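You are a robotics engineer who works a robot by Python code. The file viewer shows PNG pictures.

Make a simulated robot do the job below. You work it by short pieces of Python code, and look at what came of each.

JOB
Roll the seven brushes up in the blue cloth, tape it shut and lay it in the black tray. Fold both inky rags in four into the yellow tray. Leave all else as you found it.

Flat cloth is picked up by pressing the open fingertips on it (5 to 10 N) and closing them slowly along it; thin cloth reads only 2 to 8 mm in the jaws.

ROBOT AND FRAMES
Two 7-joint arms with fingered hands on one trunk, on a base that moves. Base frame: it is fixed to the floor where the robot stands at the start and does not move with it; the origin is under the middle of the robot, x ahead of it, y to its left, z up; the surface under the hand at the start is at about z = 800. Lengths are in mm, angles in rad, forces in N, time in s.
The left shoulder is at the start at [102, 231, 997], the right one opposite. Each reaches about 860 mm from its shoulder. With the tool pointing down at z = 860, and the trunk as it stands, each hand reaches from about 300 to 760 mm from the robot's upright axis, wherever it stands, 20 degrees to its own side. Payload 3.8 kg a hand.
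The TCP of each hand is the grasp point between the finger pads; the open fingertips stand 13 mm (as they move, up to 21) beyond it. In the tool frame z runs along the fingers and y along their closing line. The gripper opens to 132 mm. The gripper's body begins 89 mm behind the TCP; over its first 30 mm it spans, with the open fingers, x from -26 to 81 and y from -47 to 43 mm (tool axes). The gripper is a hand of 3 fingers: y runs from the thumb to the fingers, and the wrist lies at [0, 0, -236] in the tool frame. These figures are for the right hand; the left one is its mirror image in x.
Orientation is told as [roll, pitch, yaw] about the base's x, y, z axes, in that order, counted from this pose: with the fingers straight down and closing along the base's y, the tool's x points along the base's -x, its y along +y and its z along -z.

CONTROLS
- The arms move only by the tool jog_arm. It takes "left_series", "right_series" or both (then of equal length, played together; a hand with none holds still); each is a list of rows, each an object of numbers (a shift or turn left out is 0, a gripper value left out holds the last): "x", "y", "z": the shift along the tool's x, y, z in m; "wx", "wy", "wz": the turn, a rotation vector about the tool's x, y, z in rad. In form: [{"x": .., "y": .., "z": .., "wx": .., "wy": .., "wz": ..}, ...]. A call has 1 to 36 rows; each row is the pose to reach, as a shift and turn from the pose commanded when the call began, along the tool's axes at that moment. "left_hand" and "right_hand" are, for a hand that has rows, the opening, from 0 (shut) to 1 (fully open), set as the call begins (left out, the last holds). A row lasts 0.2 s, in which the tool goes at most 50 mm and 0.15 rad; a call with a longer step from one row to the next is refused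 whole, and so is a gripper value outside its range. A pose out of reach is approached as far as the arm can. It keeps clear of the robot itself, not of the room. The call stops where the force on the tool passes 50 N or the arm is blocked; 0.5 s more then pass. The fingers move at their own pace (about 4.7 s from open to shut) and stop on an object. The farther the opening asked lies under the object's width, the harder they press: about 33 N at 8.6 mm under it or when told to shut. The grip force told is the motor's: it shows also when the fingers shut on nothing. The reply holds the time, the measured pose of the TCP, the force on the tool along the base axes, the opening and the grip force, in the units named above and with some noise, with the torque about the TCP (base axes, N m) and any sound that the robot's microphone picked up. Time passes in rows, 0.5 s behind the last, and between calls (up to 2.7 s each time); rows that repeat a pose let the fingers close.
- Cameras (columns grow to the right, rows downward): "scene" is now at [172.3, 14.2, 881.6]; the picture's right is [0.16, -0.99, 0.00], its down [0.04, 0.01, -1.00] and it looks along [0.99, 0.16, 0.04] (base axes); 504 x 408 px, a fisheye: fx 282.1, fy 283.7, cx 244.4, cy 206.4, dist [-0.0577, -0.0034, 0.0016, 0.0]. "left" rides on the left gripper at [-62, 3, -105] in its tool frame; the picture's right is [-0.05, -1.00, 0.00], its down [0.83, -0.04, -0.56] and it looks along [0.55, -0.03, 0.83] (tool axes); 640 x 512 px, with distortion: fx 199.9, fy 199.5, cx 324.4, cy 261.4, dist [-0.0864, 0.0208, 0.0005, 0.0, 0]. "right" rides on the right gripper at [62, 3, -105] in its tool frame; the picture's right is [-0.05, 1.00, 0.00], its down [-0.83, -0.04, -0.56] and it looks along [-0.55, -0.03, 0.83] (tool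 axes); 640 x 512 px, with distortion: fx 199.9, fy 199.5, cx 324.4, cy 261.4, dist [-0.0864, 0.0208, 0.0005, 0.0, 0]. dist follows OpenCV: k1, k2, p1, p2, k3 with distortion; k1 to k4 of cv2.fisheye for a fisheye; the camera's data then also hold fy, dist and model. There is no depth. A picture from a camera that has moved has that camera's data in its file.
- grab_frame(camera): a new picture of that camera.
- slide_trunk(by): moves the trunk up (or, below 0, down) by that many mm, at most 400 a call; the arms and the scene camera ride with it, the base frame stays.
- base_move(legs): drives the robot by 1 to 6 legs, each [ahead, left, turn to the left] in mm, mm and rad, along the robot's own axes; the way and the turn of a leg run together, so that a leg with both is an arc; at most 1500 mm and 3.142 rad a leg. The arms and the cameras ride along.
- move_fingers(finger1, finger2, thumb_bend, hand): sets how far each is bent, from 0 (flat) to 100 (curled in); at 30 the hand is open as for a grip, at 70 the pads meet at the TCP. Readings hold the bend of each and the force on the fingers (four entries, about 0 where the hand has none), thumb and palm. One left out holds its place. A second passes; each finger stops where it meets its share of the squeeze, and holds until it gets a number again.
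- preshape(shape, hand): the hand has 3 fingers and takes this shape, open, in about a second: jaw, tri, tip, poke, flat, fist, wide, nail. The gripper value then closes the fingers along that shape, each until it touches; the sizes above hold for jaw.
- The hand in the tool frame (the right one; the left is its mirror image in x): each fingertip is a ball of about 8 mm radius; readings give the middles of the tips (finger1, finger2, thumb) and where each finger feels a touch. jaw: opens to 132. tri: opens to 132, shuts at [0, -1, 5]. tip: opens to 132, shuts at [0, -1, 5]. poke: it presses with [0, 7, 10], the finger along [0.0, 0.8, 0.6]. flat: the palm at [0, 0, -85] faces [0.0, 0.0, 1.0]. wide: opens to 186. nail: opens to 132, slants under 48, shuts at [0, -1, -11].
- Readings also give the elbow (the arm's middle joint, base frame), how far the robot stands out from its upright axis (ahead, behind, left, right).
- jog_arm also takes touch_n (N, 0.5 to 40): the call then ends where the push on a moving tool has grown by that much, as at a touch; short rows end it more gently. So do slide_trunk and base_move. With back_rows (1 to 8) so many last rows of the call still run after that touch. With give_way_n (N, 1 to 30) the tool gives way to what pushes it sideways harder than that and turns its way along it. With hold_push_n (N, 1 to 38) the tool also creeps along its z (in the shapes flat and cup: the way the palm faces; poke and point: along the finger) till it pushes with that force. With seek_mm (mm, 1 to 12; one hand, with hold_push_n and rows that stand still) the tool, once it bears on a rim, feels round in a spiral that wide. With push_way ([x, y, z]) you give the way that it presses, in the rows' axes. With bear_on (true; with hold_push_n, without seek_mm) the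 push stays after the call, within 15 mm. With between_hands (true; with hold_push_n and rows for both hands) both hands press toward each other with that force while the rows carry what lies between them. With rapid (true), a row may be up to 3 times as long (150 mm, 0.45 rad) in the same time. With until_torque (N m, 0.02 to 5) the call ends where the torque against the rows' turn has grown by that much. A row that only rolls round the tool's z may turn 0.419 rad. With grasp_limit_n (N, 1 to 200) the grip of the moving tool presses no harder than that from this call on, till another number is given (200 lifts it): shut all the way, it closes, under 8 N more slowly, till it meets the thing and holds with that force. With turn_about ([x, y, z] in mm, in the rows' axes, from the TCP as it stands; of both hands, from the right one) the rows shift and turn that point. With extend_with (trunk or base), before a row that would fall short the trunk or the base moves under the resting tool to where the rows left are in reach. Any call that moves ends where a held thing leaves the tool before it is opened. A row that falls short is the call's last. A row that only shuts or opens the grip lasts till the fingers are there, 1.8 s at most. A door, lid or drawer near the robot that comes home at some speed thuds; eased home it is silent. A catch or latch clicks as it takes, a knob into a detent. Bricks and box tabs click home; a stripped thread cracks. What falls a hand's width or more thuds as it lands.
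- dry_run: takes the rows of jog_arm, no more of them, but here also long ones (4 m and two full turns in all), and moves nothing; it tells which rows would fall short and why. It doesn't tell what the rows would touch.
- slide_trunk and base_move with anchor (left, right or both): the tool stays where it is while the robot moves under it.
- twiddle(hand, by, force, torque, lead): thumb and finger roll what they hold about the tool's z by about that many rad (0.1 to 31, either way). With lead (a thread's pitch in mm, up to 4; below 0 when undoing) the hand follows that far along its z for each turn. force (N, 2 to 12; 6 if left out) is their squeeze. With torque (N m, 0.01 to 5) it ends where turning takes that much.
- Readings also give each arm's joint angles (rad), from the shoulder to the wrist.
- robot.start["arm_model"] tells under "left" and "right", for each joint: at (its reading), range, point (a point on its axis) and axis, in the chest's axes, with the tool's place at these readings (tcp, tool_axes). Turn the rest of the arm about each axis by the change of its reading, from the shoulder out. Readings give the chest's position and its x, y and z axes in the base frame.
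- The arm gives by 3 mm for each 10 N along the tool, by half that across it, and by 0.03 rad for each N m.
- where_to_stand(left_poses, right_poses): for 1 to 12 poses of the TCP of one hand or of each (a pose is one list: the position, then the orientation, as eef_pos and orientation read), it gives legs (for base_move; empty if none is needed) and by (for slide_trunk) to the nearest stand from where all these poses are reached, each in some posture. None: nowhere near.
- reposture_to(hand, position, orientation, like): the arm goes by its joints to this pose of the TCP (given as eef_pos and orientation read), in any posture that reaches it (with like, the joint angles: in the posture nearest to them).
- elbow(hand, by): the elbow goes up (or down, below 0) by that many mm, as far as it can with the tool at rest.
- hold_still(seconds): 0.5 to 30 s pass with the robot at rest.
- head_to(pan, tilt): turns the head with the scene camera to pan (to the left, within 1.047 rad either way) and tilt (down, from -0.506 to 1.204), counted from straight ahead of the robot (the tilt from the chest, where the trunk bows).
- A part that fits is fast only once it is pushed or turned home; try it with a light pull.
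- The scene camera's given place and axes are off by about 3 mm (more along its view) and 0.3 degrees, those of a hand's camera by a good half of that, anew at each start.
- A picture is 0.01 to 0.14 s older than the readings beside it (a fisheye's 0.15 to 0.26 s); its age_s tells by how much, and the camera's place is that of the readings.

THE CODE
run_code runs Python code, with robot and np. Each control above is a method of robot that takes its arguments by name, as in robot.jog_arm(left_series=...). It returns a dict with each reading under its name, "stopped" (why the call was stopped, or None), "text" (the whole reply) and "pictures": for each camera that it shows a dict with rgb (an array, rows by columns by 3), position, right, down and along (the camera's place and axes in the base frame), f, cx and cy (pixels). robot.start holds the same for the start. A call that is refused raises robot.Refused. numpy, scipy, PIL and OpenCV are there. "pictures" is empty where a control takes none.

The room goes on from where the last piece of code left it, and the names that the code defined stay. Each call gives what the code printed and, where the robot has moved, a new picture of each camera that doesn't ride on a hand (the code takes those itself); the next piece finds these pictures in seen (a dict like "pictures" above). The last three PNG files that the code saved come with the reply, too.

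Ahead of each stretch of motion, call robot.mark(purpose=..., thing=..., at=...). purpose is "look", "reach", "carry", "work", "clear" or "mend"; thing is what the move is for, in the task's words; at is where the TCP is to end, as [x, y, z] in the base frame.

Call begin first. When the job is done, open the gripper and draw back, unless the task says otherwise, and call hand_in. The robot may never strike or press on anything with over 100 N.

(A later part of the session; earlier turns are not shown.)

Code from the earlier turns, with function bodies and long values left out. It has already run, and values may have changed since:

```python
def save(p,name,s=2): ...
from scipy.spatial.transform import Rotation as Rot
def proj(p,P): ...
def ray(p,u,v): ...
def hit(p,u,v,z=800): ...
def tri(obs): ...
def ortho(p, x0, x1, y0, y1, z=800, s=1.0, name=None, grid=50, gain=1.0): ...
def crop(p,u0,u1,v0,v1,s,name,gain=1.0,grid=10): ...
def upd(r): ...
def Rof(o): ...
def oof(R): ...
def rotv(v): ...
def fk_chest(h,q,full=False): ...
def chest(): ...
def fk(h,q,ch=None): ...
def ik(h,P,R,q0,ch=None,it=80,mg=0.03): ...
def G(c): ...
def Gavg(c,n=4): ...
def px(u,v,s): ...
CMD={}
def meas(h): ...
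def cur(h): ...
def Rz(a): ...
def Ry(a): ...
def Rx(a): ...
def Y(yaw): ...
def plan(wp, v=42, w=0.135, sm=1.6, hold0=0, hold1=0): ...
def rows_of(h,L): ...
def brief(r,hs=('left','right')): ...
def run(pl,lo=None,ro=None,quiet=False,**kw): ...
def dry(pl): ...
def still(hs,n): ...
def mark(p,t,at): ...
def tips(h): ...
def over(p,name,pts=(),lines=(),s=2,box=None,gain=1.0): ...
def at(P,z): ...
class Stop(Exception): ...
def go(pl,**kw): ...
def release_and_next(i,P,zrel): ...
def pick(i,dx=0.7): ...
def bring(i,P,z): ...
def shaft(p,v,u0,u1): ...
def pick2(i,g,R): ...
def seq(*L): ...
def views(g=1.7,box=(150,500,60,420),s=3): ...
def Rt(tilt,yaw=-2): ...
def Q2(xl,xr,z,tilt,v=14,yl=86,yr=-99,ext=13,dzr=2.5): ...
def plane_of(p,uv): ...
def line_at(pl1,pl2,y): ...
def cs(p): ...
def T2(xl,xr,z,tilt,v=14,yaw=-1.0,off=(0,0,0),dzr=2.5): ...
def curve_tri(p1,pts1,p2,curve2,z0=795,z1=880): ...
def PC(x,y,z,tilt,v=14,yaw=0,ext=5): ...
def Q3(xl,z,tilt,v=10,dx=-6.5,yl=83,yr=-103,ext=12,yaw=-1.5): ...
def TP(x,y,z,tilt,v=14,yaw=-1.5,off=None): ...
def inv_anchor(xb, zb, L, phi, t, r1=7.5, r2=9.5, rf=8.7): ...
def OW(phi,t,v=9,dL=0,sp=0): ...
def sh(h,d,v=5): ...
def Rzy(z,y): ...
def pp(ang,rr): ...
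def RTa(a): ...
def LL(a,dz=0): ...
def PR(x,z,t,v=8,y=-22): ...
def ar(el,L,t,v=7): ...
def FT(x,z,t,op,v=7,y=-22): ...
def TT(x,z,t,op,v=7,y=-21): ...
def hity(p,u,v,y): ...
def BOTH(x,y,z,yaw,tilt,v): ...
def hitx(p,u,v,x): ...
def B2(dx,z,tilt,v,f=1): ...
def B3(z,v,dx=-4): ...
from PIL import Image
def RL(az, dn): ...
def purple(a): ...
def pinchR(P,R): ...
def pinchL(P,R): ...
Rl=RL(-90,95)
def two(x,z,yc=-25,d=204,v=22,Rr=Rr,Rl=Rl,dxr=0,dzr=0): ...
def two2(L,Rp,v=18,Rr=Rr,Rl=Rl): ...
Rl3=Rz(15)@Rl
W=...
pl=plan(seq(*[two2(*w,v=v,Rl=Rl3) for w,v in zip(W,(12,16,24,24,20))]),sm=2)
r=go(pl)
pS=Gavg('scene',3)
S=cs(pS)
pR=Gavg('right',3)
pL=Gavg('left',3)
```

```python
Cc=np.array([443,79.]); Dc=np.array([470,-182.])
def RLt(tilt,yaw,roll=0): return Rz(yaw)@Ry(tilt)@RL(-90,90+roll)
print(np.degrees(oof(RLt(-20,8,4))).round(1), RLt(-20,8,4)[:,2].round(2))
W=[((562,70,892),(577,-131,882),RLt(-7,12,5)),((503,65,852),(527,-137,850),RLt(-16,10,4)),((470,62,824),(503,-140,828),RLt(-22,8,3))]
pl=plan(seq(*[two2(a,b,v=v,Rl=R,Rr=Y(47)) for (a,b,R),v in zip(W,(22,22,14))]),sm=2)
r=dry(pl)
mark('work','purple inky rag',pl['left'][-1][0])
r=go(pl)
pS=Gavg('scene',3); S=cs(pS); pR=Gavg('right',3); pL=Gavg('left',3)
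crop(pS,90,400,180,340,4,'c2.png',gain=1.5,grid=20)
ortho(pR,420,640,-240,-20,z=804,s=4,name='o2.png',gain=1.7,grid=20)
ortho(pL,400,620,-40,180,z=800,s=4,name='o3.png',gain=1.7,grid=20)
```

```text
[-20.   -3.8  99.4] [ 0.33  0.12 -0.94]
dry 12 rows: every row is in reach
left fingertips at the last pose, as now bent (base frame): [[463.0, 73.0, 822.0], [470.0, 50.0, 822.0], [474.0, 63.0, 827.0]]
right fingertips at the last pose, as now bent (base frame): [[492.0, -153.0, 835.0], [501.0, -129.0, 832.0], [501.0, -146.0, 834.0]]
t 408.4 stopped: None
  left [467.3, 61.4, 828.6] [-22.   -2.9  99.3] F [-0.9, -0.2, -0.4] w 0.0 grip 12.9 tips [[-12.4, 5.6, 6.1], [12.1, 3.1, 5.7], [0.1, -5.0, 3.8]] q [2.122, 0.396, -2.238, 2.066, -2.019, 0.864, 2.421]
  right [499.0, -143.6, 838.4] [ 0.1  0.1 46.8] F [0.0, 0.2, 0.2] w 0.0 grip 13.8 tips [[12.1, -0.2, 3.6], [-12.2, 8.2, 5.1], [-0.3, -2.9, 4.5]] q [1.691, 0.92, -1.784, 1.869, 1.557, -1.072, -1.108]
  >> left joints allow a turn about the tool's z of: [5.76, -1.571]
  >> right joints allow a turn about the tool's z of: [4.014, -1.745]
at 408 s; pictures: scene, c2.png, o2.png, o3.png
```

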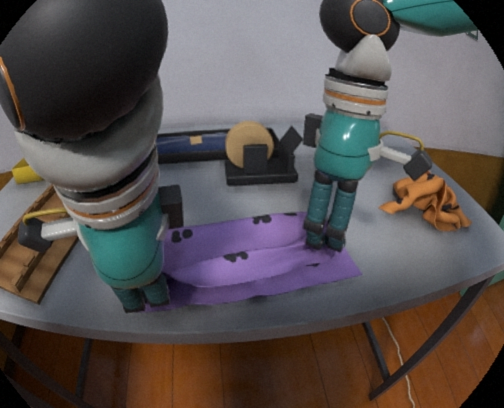

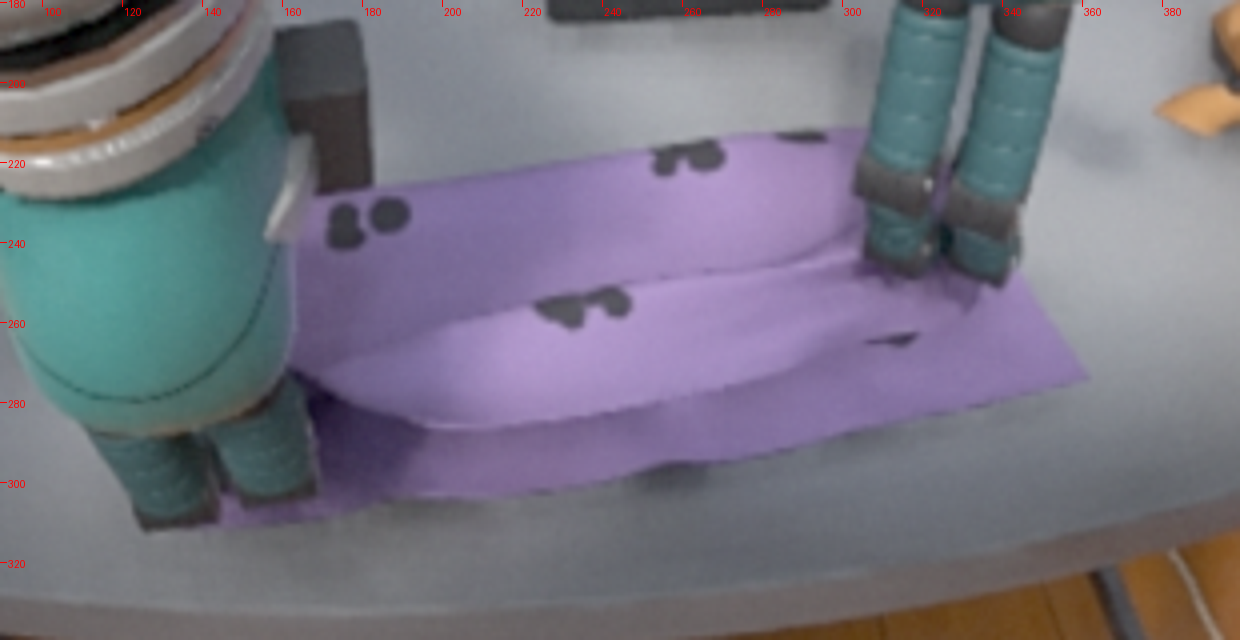

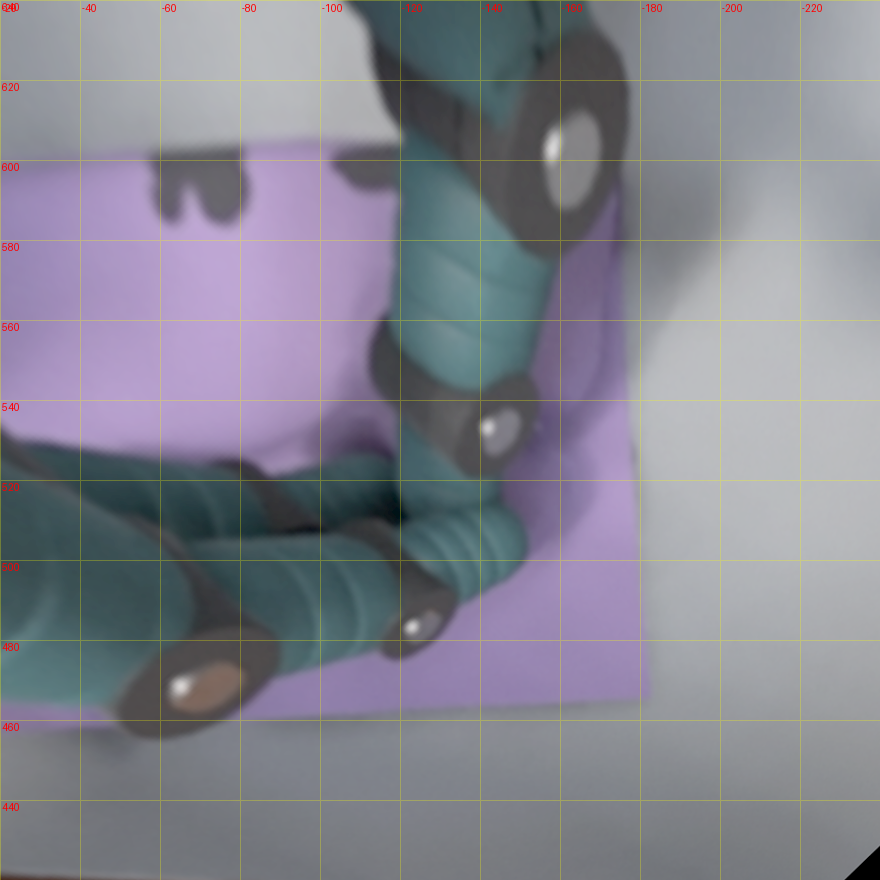

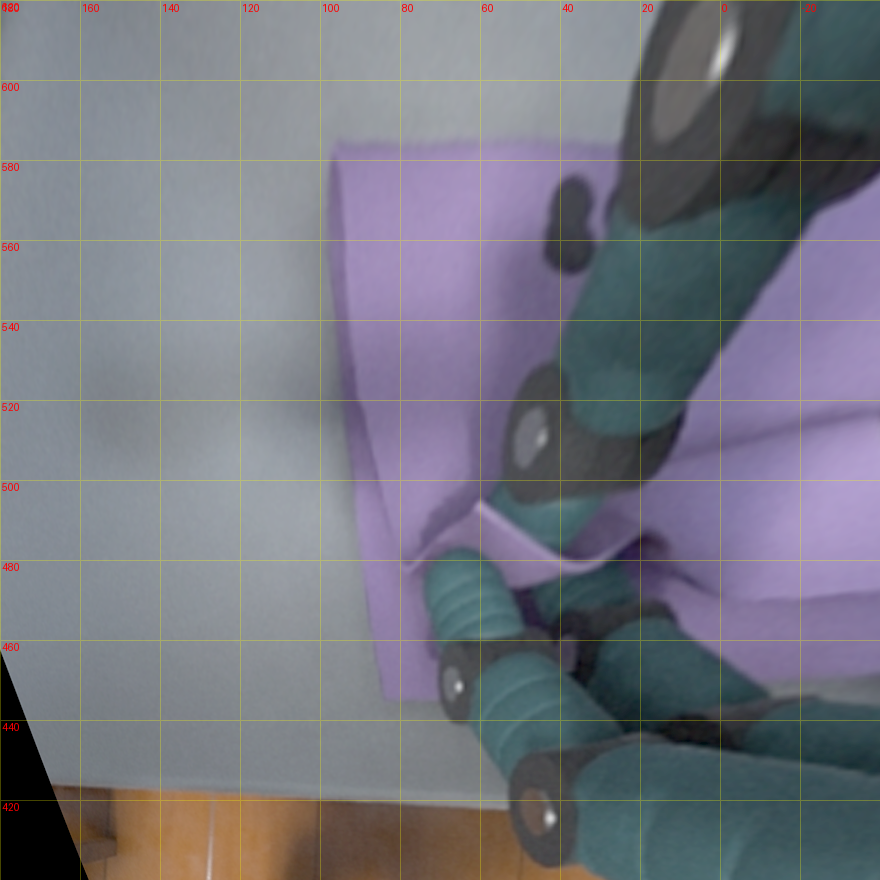

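```python
pS=Gavg('scene',8); S=cs(pS); pR=Gavg('right',6)
def enh(p,u0,u1,v0,v1,s,name,lo=1,hi=99):
    a=p['rgb'][v0:v1,u0:u1].astype(float).mean(2); l,h=np.percentile(a,[lo,hi]); a=np.clip((a-l)/(h-l),0,1)*255
    q=dict(p); z=np.zeros(p['rgb'].shape,np.uint8); z[v0:v1,u0:u1]=a[...,None]; q['rgb']=z; crop(q,u0,u1,v0,v1,s,name)
enh(pS,270,370,205,295,10,'c2.png',15,99)
enh(pR,240,400,140,260,7,'c3.png',25,99.5)
```

```text
at 408 s; pictures: c2.png, c3.png
```

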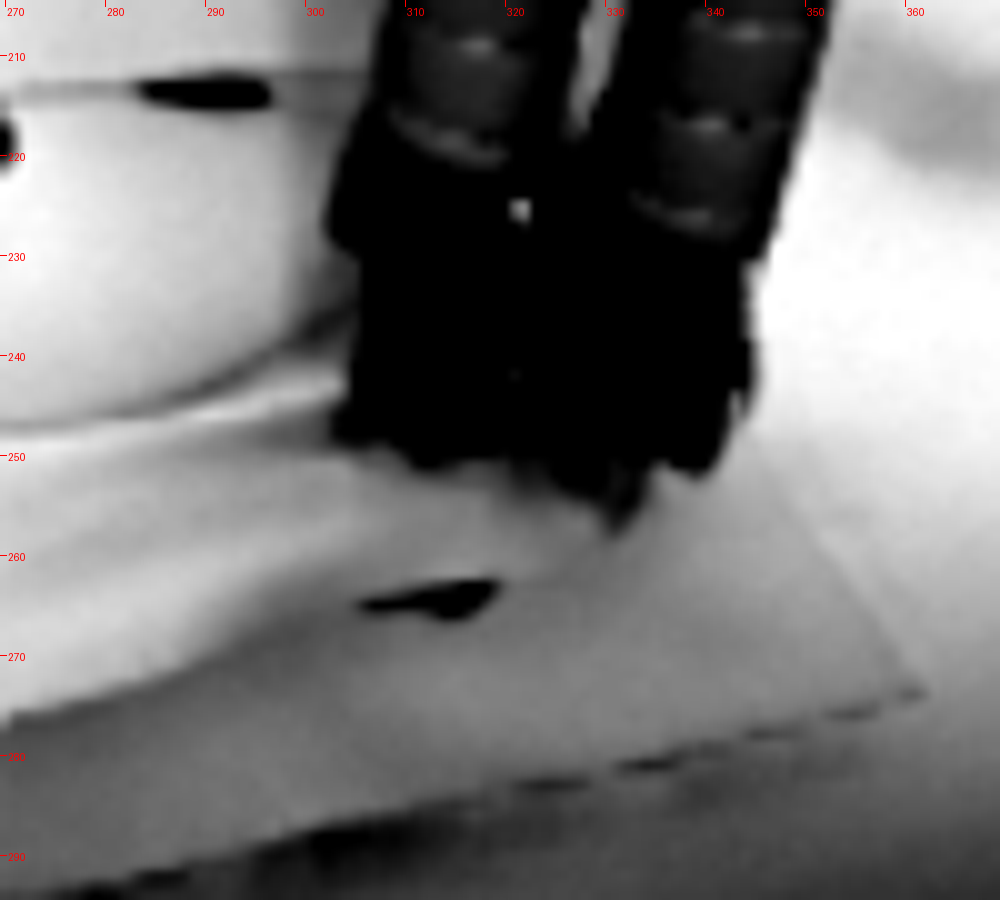

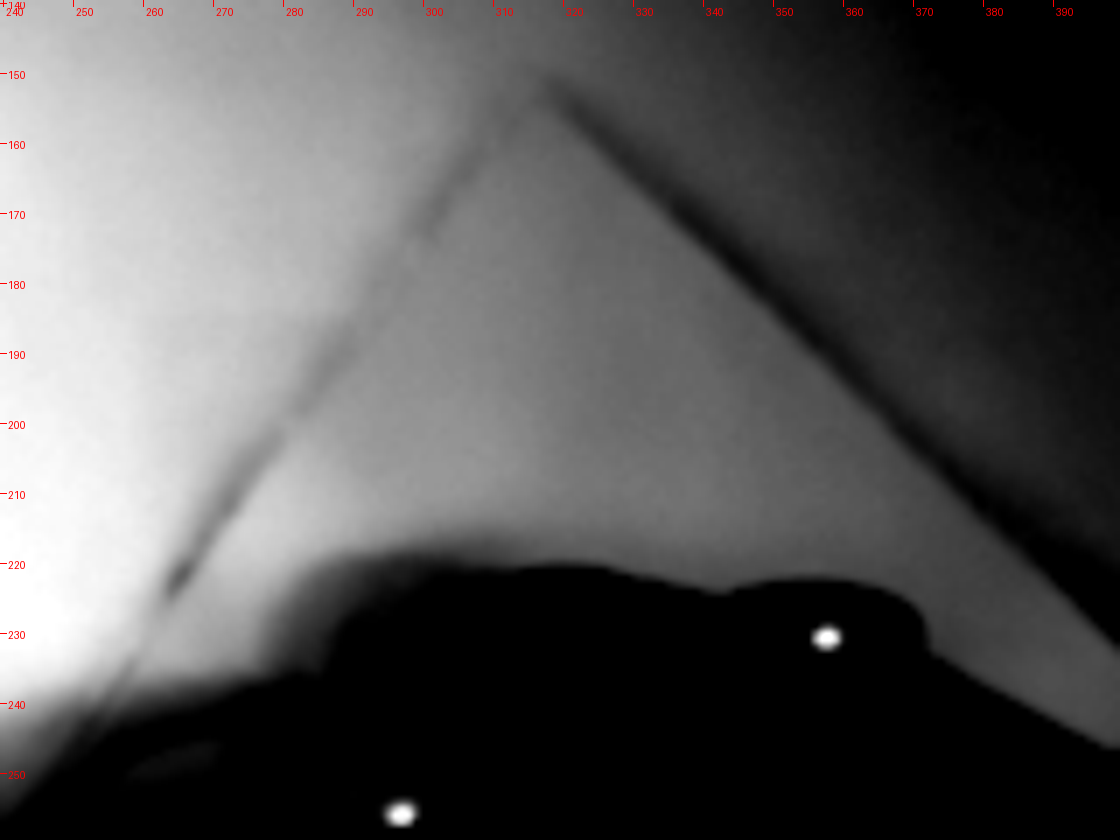

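```python
def enhc(p,u0,u1,v0,v1,s,name,l=40,h=170):
    q=dict(p); q['rgb']=np.clip((p['rgb'].astype(float)-l)/(h-l)*255,0,255).astype(np.uint8); crop(q,u0,u1,v0,v1,s,name)
enhc(pS,270,370,205,295,10,'c2.png',30,170)
enhc(pR,230,400,140,330,6,'c3.png',30,170)
pL=Gavg('left',4)
enhc(pL,240,420,200,420,5,'c1.png',20,170)
```

```text
at 408 s; pictures: c2.png, c3.png, c1.png
```

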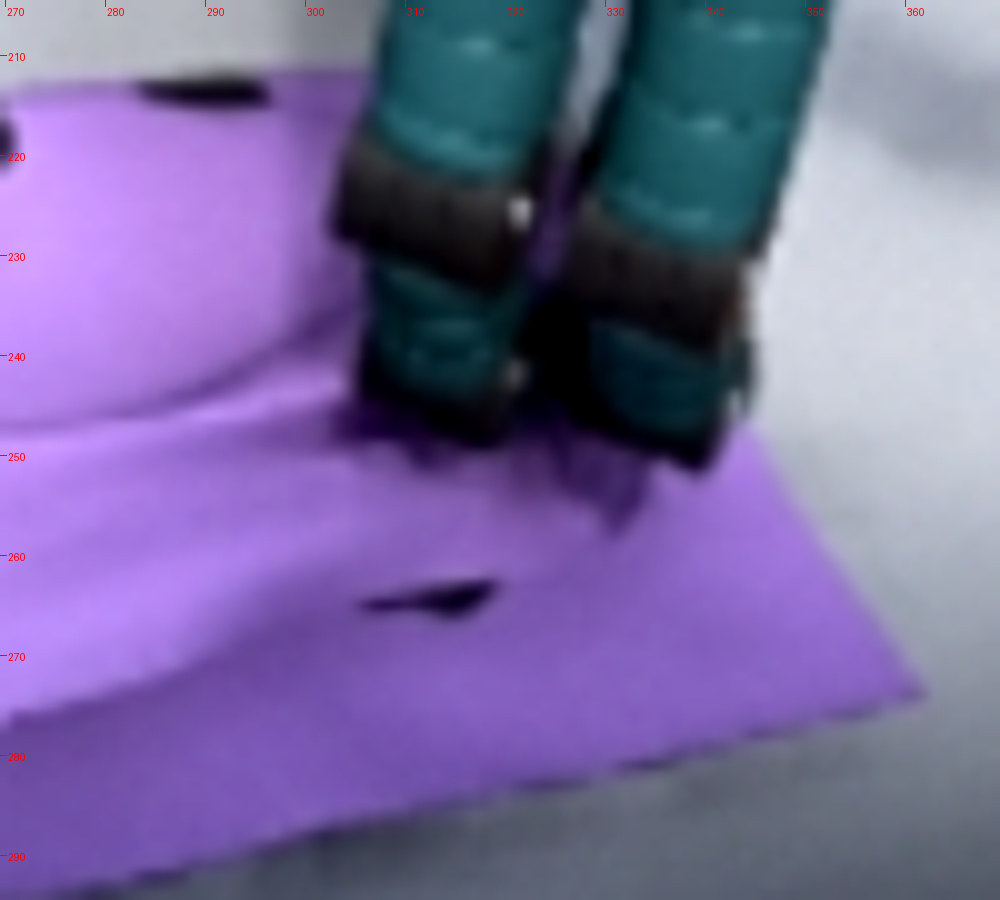

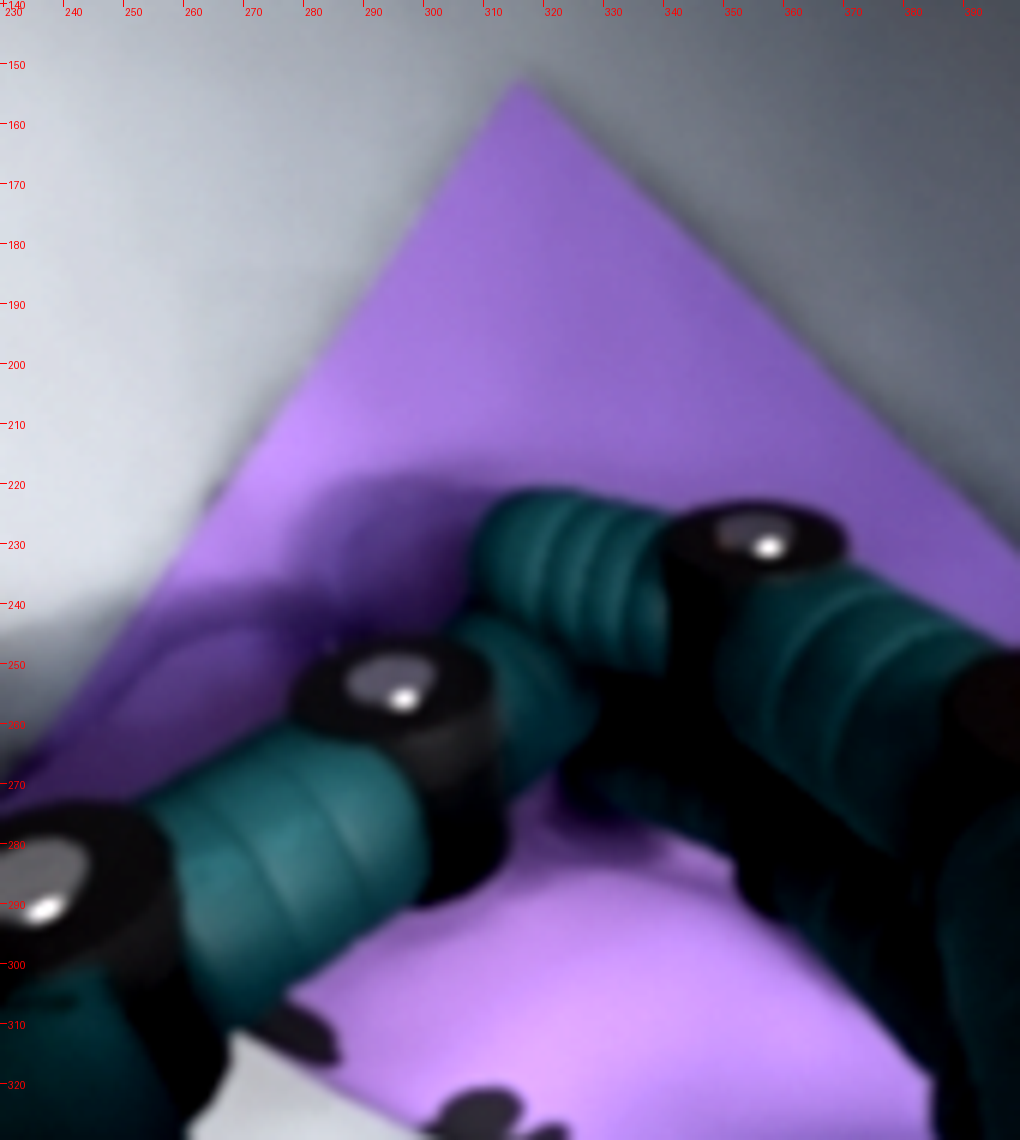

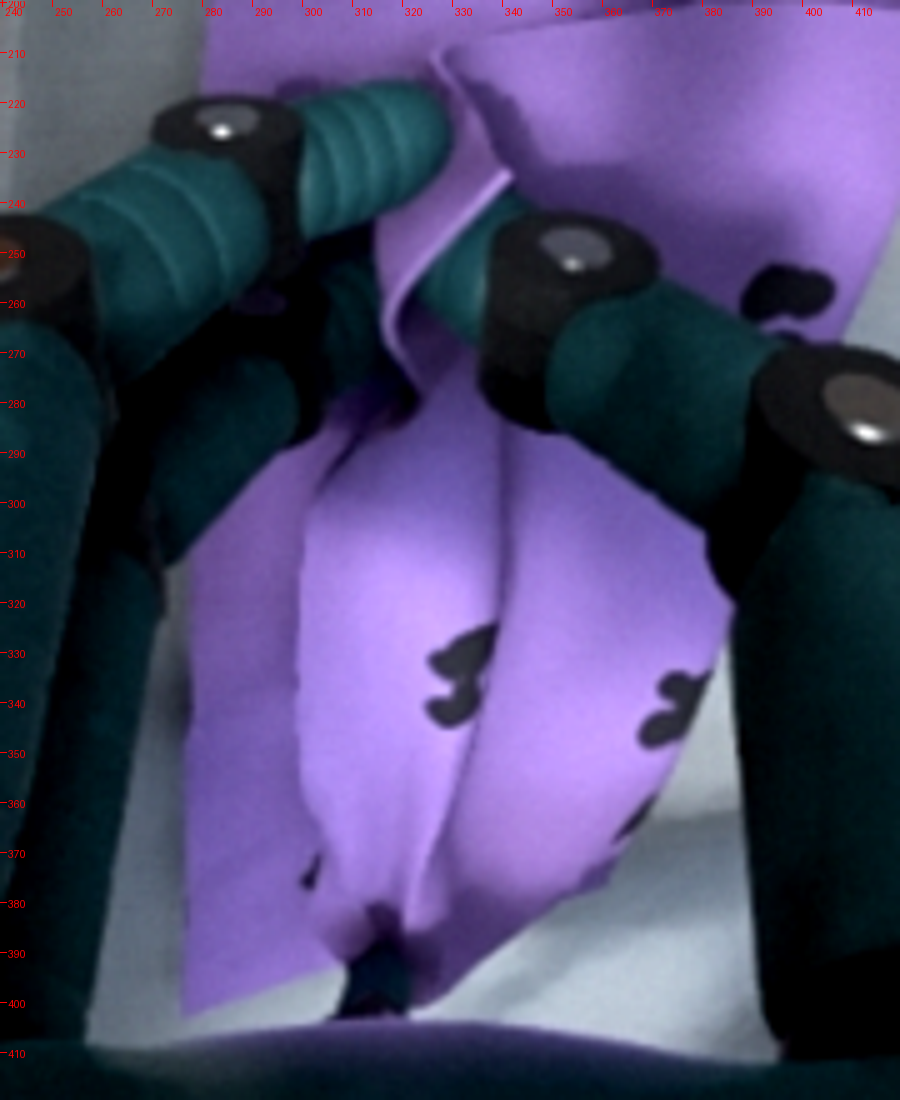

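```python
Rr2=Y(47)@Rot.from_rotvec([0,np.radians(27),0]).as_matrix(); print(Rr2[:,2].round(2),Rr2[:,0].round(2))
Rl4=RLt(-22,8,3)
pl=plan(seq(two2((466,63,835),(486,-144,843),v=9,Rl=Rl4,Rr=Rr2),two2((465,63.5,816),(489,-142,815),v=9,Rl=Rl4,Rr=Rr2)),sm=1.6)
r=dry(pl)
mark('work','purple inky rag',pl['right'][-1][0])
r=go(pl)
pS=Gavg('scene',4); S=cs(pS); pR=Gavg('right',3); pL=Gavg('left',3)
enhc(pS,110,390,190,330,4,'c2.png',30,190)
enhc(pR,230,420,140,330,5,'c3.png',30,180)
enhc(pL,240,420,200,420,5,'c1.png',20,180)
```

```text
[-0.31 -0.33 -0.89] [-0.61 -0.65  0.45]
dry 9 rows: every row is in reach
left fingertips at the last pose, as now bent (base frame): [[458.0, 75.0, 814.0], [464.0, 51.0, 814.0], [469.0, 64.0, 819.0]]
right fingertips at the last pose, as now bent (base frame): [[480.0, -152.0, 830.0], [487.0, -131.0, 816.0], [489.0, -146.0, 823.0]]
t 410.7 stopped: None
  left [462.5, 62.5, 821.4] [-22.   -2.9  99.2] F [-0.9, -1.5, -0.2] w 0.0 grip 13.5 tips [[-12.4, 5.6, 6.1], [12.1, 3.1, 5.7], [0.1, -5.0, 3.8]] q [2.058, 0.419, -2.199, 2.072, -2.053, 0.923, 2.412]
  right [487.7, -142.5, 826.8] [-0.2 27.  46.9] F [0.0, 0.6, 0.9] w 0.0 grip 14.2 tips [[12.1, -0.2, 3.6], [-12.2, 8.2, 5.1], [-0.3, -2.9, 4.5]] q [1.698, 0.579, -1.834, 1.433, 1.85, -1.473, -1.286]
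  >> left joints allow a turn about the tool's z of: [5.934, -1.571]
  >> right joints allow a turn about the tool's z of: [4.538, -1.745]
at 411 s; pictures: scene, c2.png, c3.png, c1.png
```

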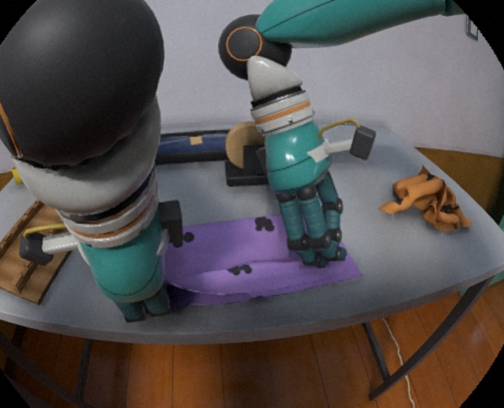

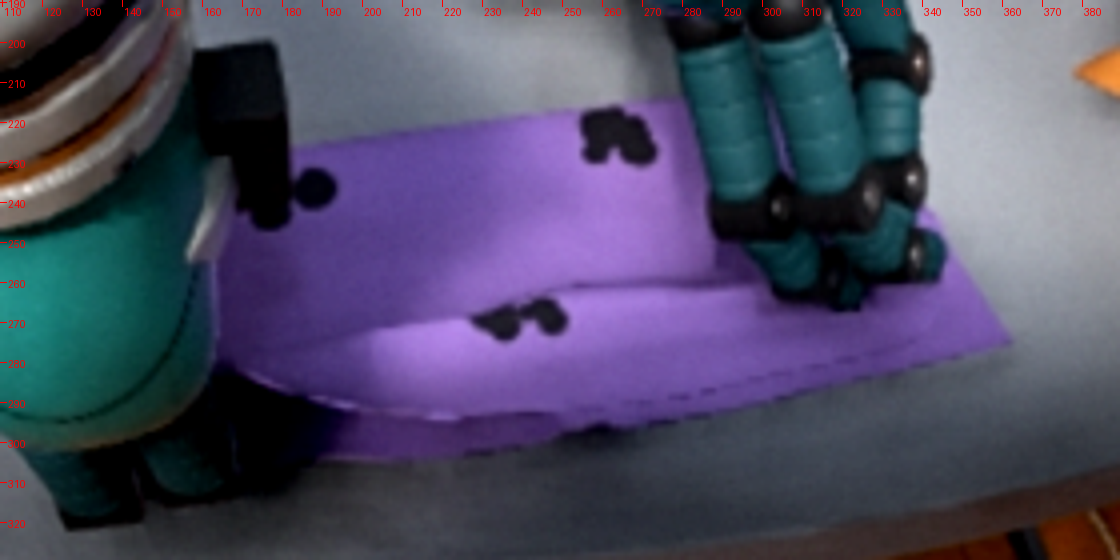

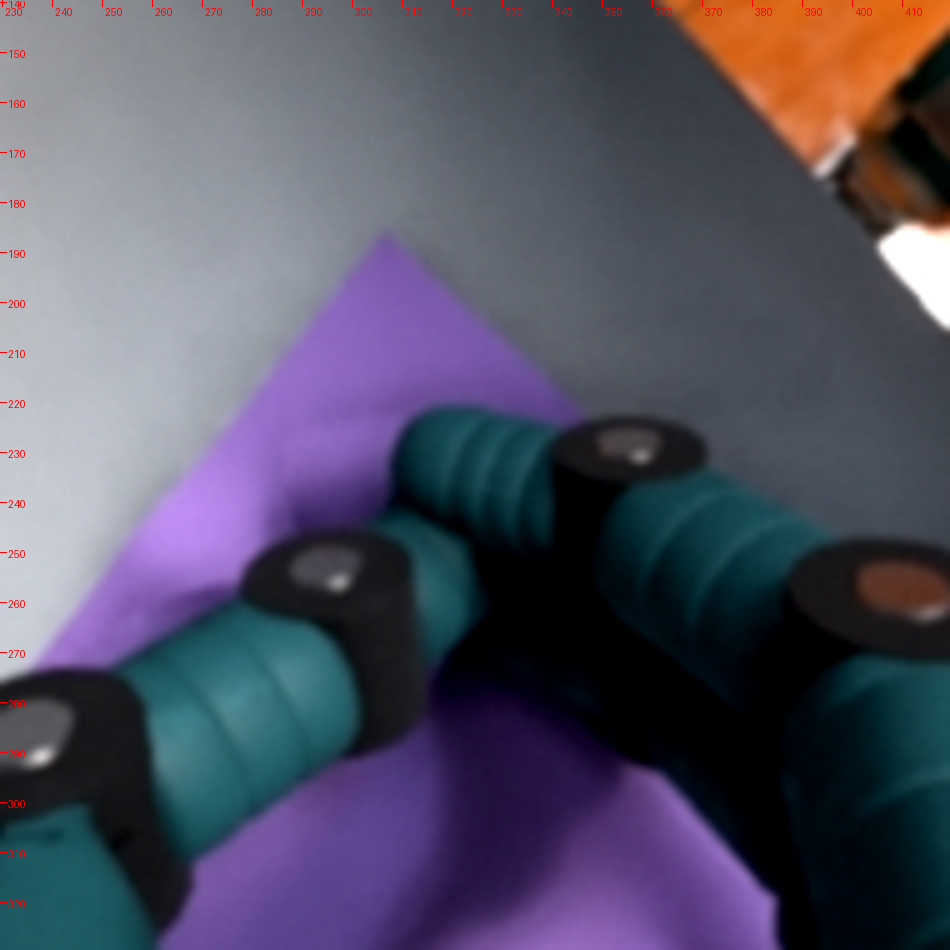

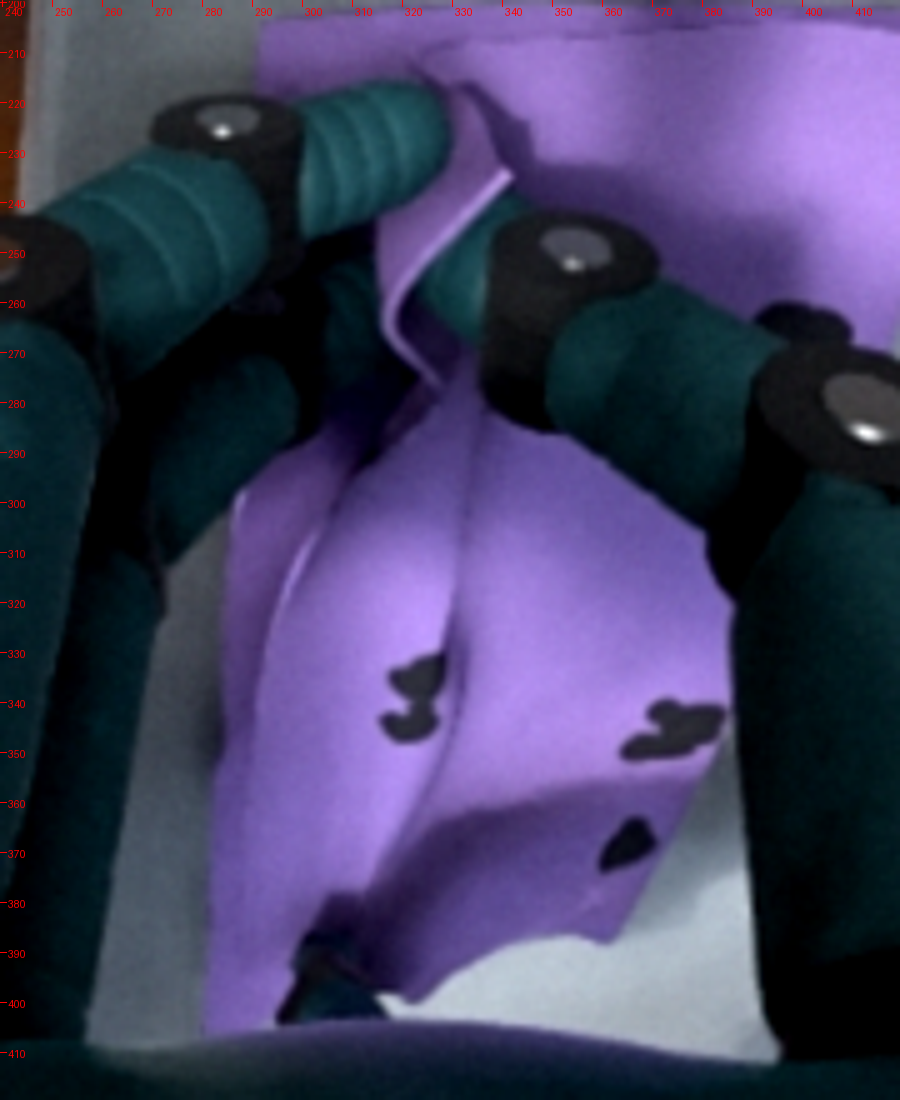

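```python
mark('clear','purple inky rag',(488,-150,880))
r=go(plan({'right':[sh('right',(2,-7,0),2)]},hold1=1),ro=30,quiet=True)
Pl,_=cur('left'); Pr,_=cur('right')
pl=plan({'left':[(Pl+[0,0,5],None,1.3),(Pl+[-2,0,25],None,10),(Pl+[20,-15,70],RLt(-14,14,0),22)],
         'right':[(Pr+[3,-2,25],None,8),(Pr+[8,-20,60],None,20),(Pr+[15,-50,100],Y(40)@Rot.from_rotvec([0,np.radians(14),0]).as_matrix(),26)]})
r=go(pl,lo=30)
pS=Gavg('scene',4); S=cs(pS); pR=Gavg('right',3); pL=Gavg('left',3)
ortho(S,410,640,-220,130,z=803,s=3.4,name='o1.png',gain=1.4)
ortho(pR,420,640,-240,-20,z=806,s=4,name='o2.png',gain=1.7,grid=20)
ortho(pL,400,620,-40,180,z=802,s=4,name='o3.png',gain=1.7,grid=20)
```

```text
t 415.3 stopped: None
  left [482.1, 47.9, 891.0] [-14.   -0.2 104.1] F [-0.9, -0.1, -0.6] w 30.1 grip 0.0 tips [[-12.0, 23.1, 5.4], [12.3, 24.0, 4.7], [-0.6, -24.5, 3.8]] q [2.182, 0.567, -2.11, 2.004, -1.625, 0.84, 2.066]
  right [504.0, -199.5, 926.9] [ 0.  13.8 40.1] F [-0.2, -0.2, 0.3] w 29.5 grip 0.0 tips [[11.5, 22.5, 4.9], [-12.2, 21.9, 5.0], [-0.2, -24.4, 3.9]] q [1.833, 0.984, -1.756, 1.742, 1.859, -1.405, -1.239]
  >> left joints allow a turn about the tool's z of: [5.061, -0.873]
  >> right joints allow a turn about the tool's z of: [4.538, -1.745]
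at 415 s; pictures: scene, o1.png, o2.png, o3.png
```

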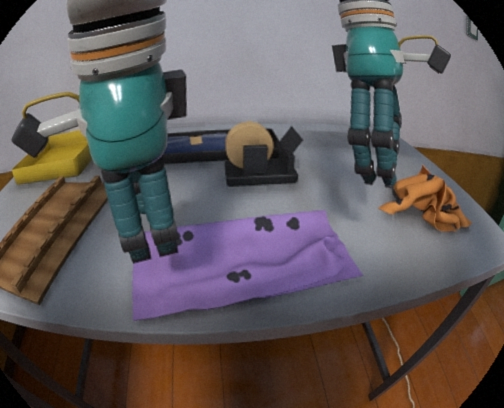

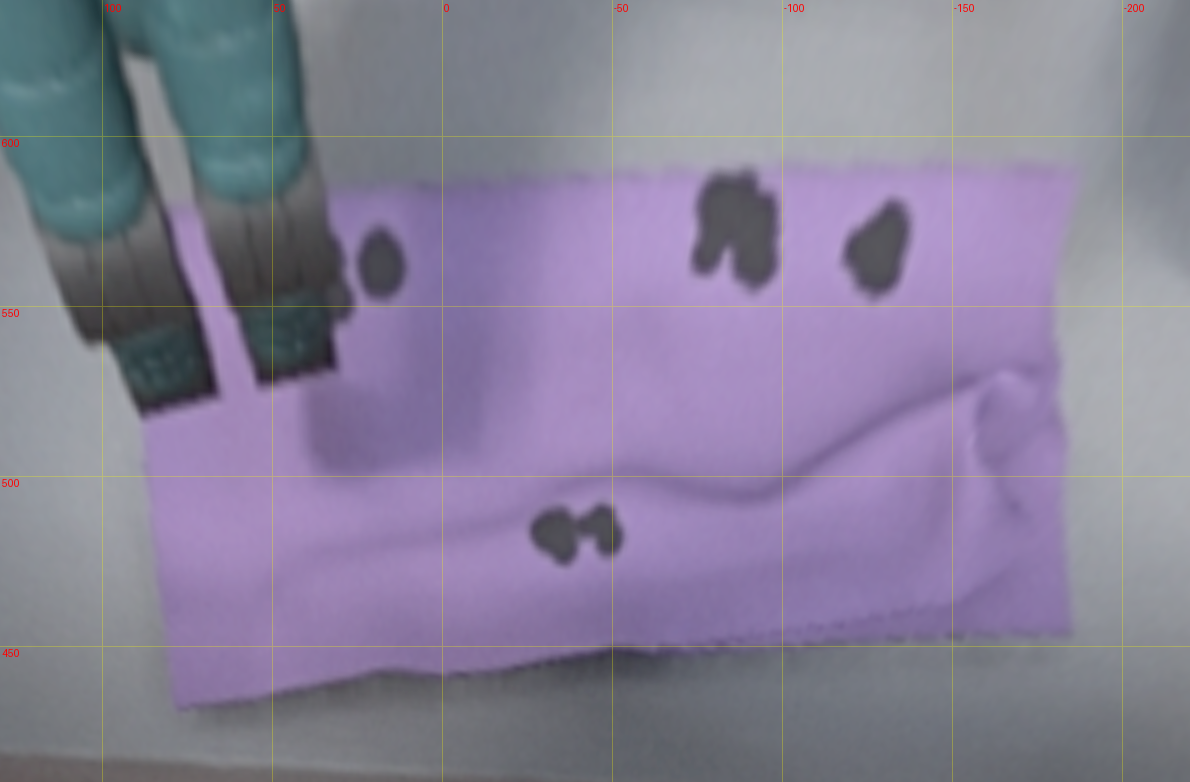

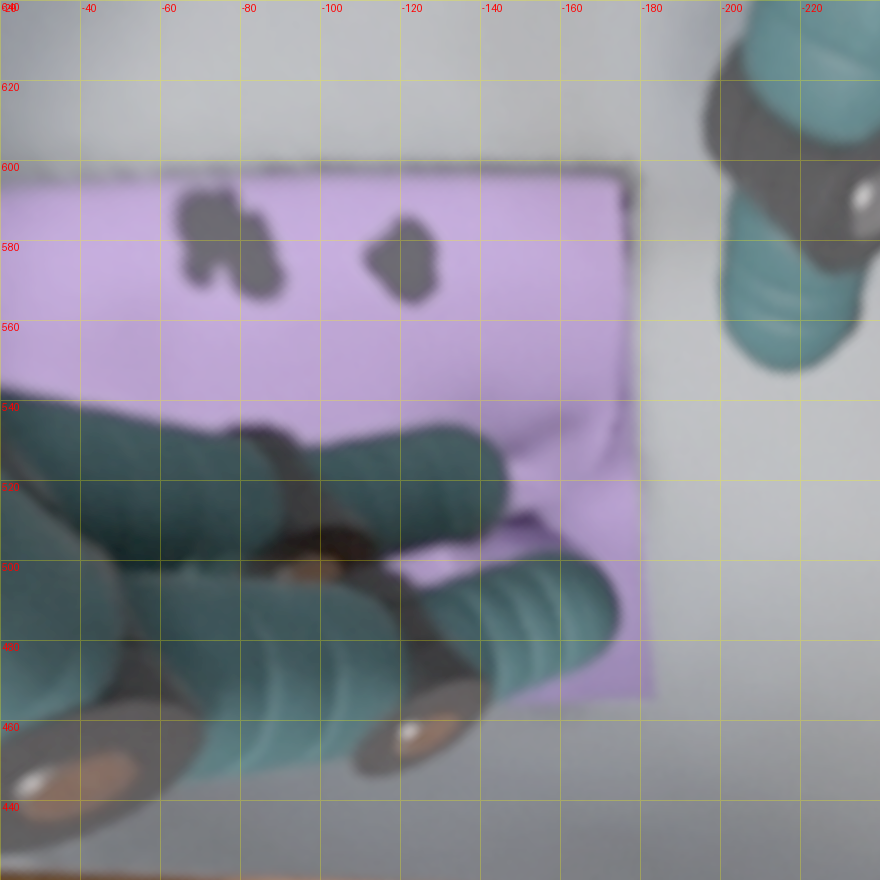

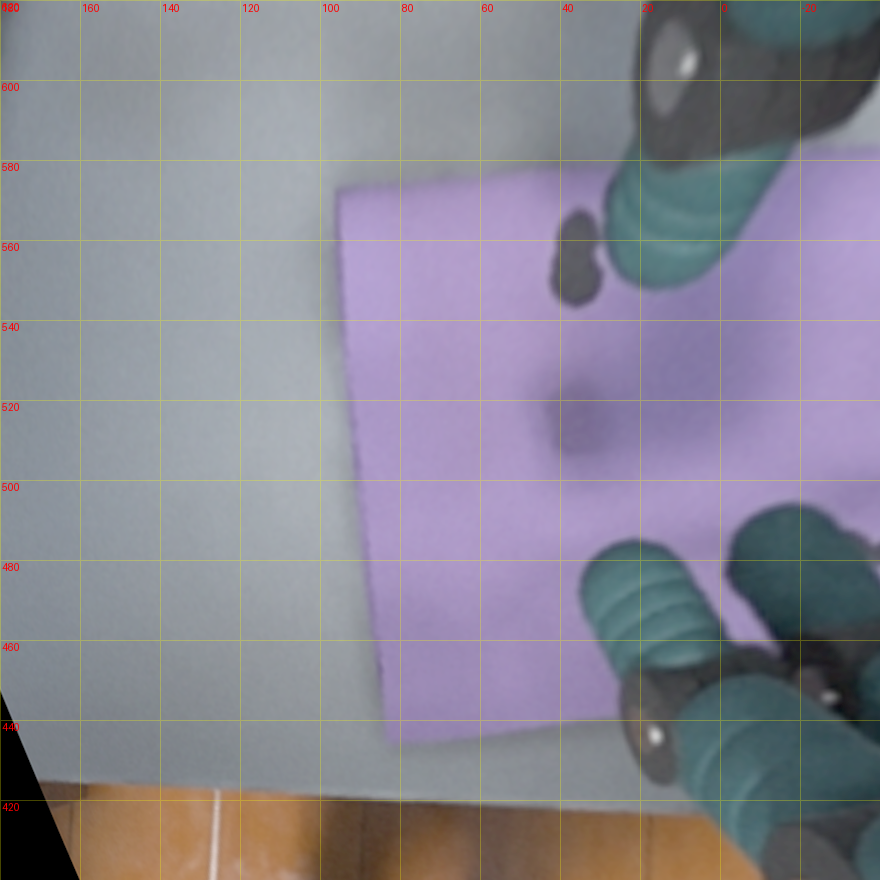

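```python
pl=plan({'left':[((513,-46,840),Y(184))],'right':[((545,-330,975),Y(40))]},w=0.14)
r=dry(pl)
mark('reach','purple inky rag',(513,-46,814))
r=go(pl,lo=42)
pS=Gavg('scene',4); S=cs(pS); pR=Gavg('right',3); pL=Gavg('left',3)
ortho(pL,410,640,-220,130,z=802,s=3.4,name='o1.png',gain=1.4)
crop(pS,0,140,110,220,8,'c2.png',gain=1.2)
Image.fromarray(pR['rgb']).resize((1280,1024)).save('r.png')
pOr1=pR
```

```text
dry 12 rows: every row is in reach
left fingertips at the last pose, as now bent (base frame): [[502.0, -70.0, 836.0], [526.0, -69.0, 836.0], [511.0, -21.0, 836.0]]
right fingertips at the last pose, as now bent (base frame): [[521.0, -321.0, 970.0], [539.0, -305.0, 970.0], [560.0, -348.0, 971.0]]
t 418.1 stopped: None
  left [512.7, -45.9, 839.9] [  -0.1    0.2 -175.9] F [-0.7, -0.1, -0.4] w 40.5 grip 0.0 tips [[-12.4, 28.3, 5.3], [11.9, 29.1, 5.5], [0.3, -30.4, 3.8]] q [1.984, 0.318, -2.012, 1.443, -1.164, 0.901, 2.96]
  right [543.8, -329.7, 975.2] [ 0.  -0.2 40.2] F [-0.1, 0.1, 0.0] w 29.5 grip 0.0 tips [[11.5, 22.5, 4.9], [-12.2, 21.9, 5.0], [-0.2, -24.4, 3.9]] q [1.808, 1.393, -1.703, 1.745, 1.827, -1.311, -1.613]
  >> left joints allow a turn about the tool's z of: [5.934, -0.524]
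  >> right joints allow a turn about the tool's z of: [4.712, -1.396]
at 418 s; pictures: scene, o1.png, c2.png, r.png
```

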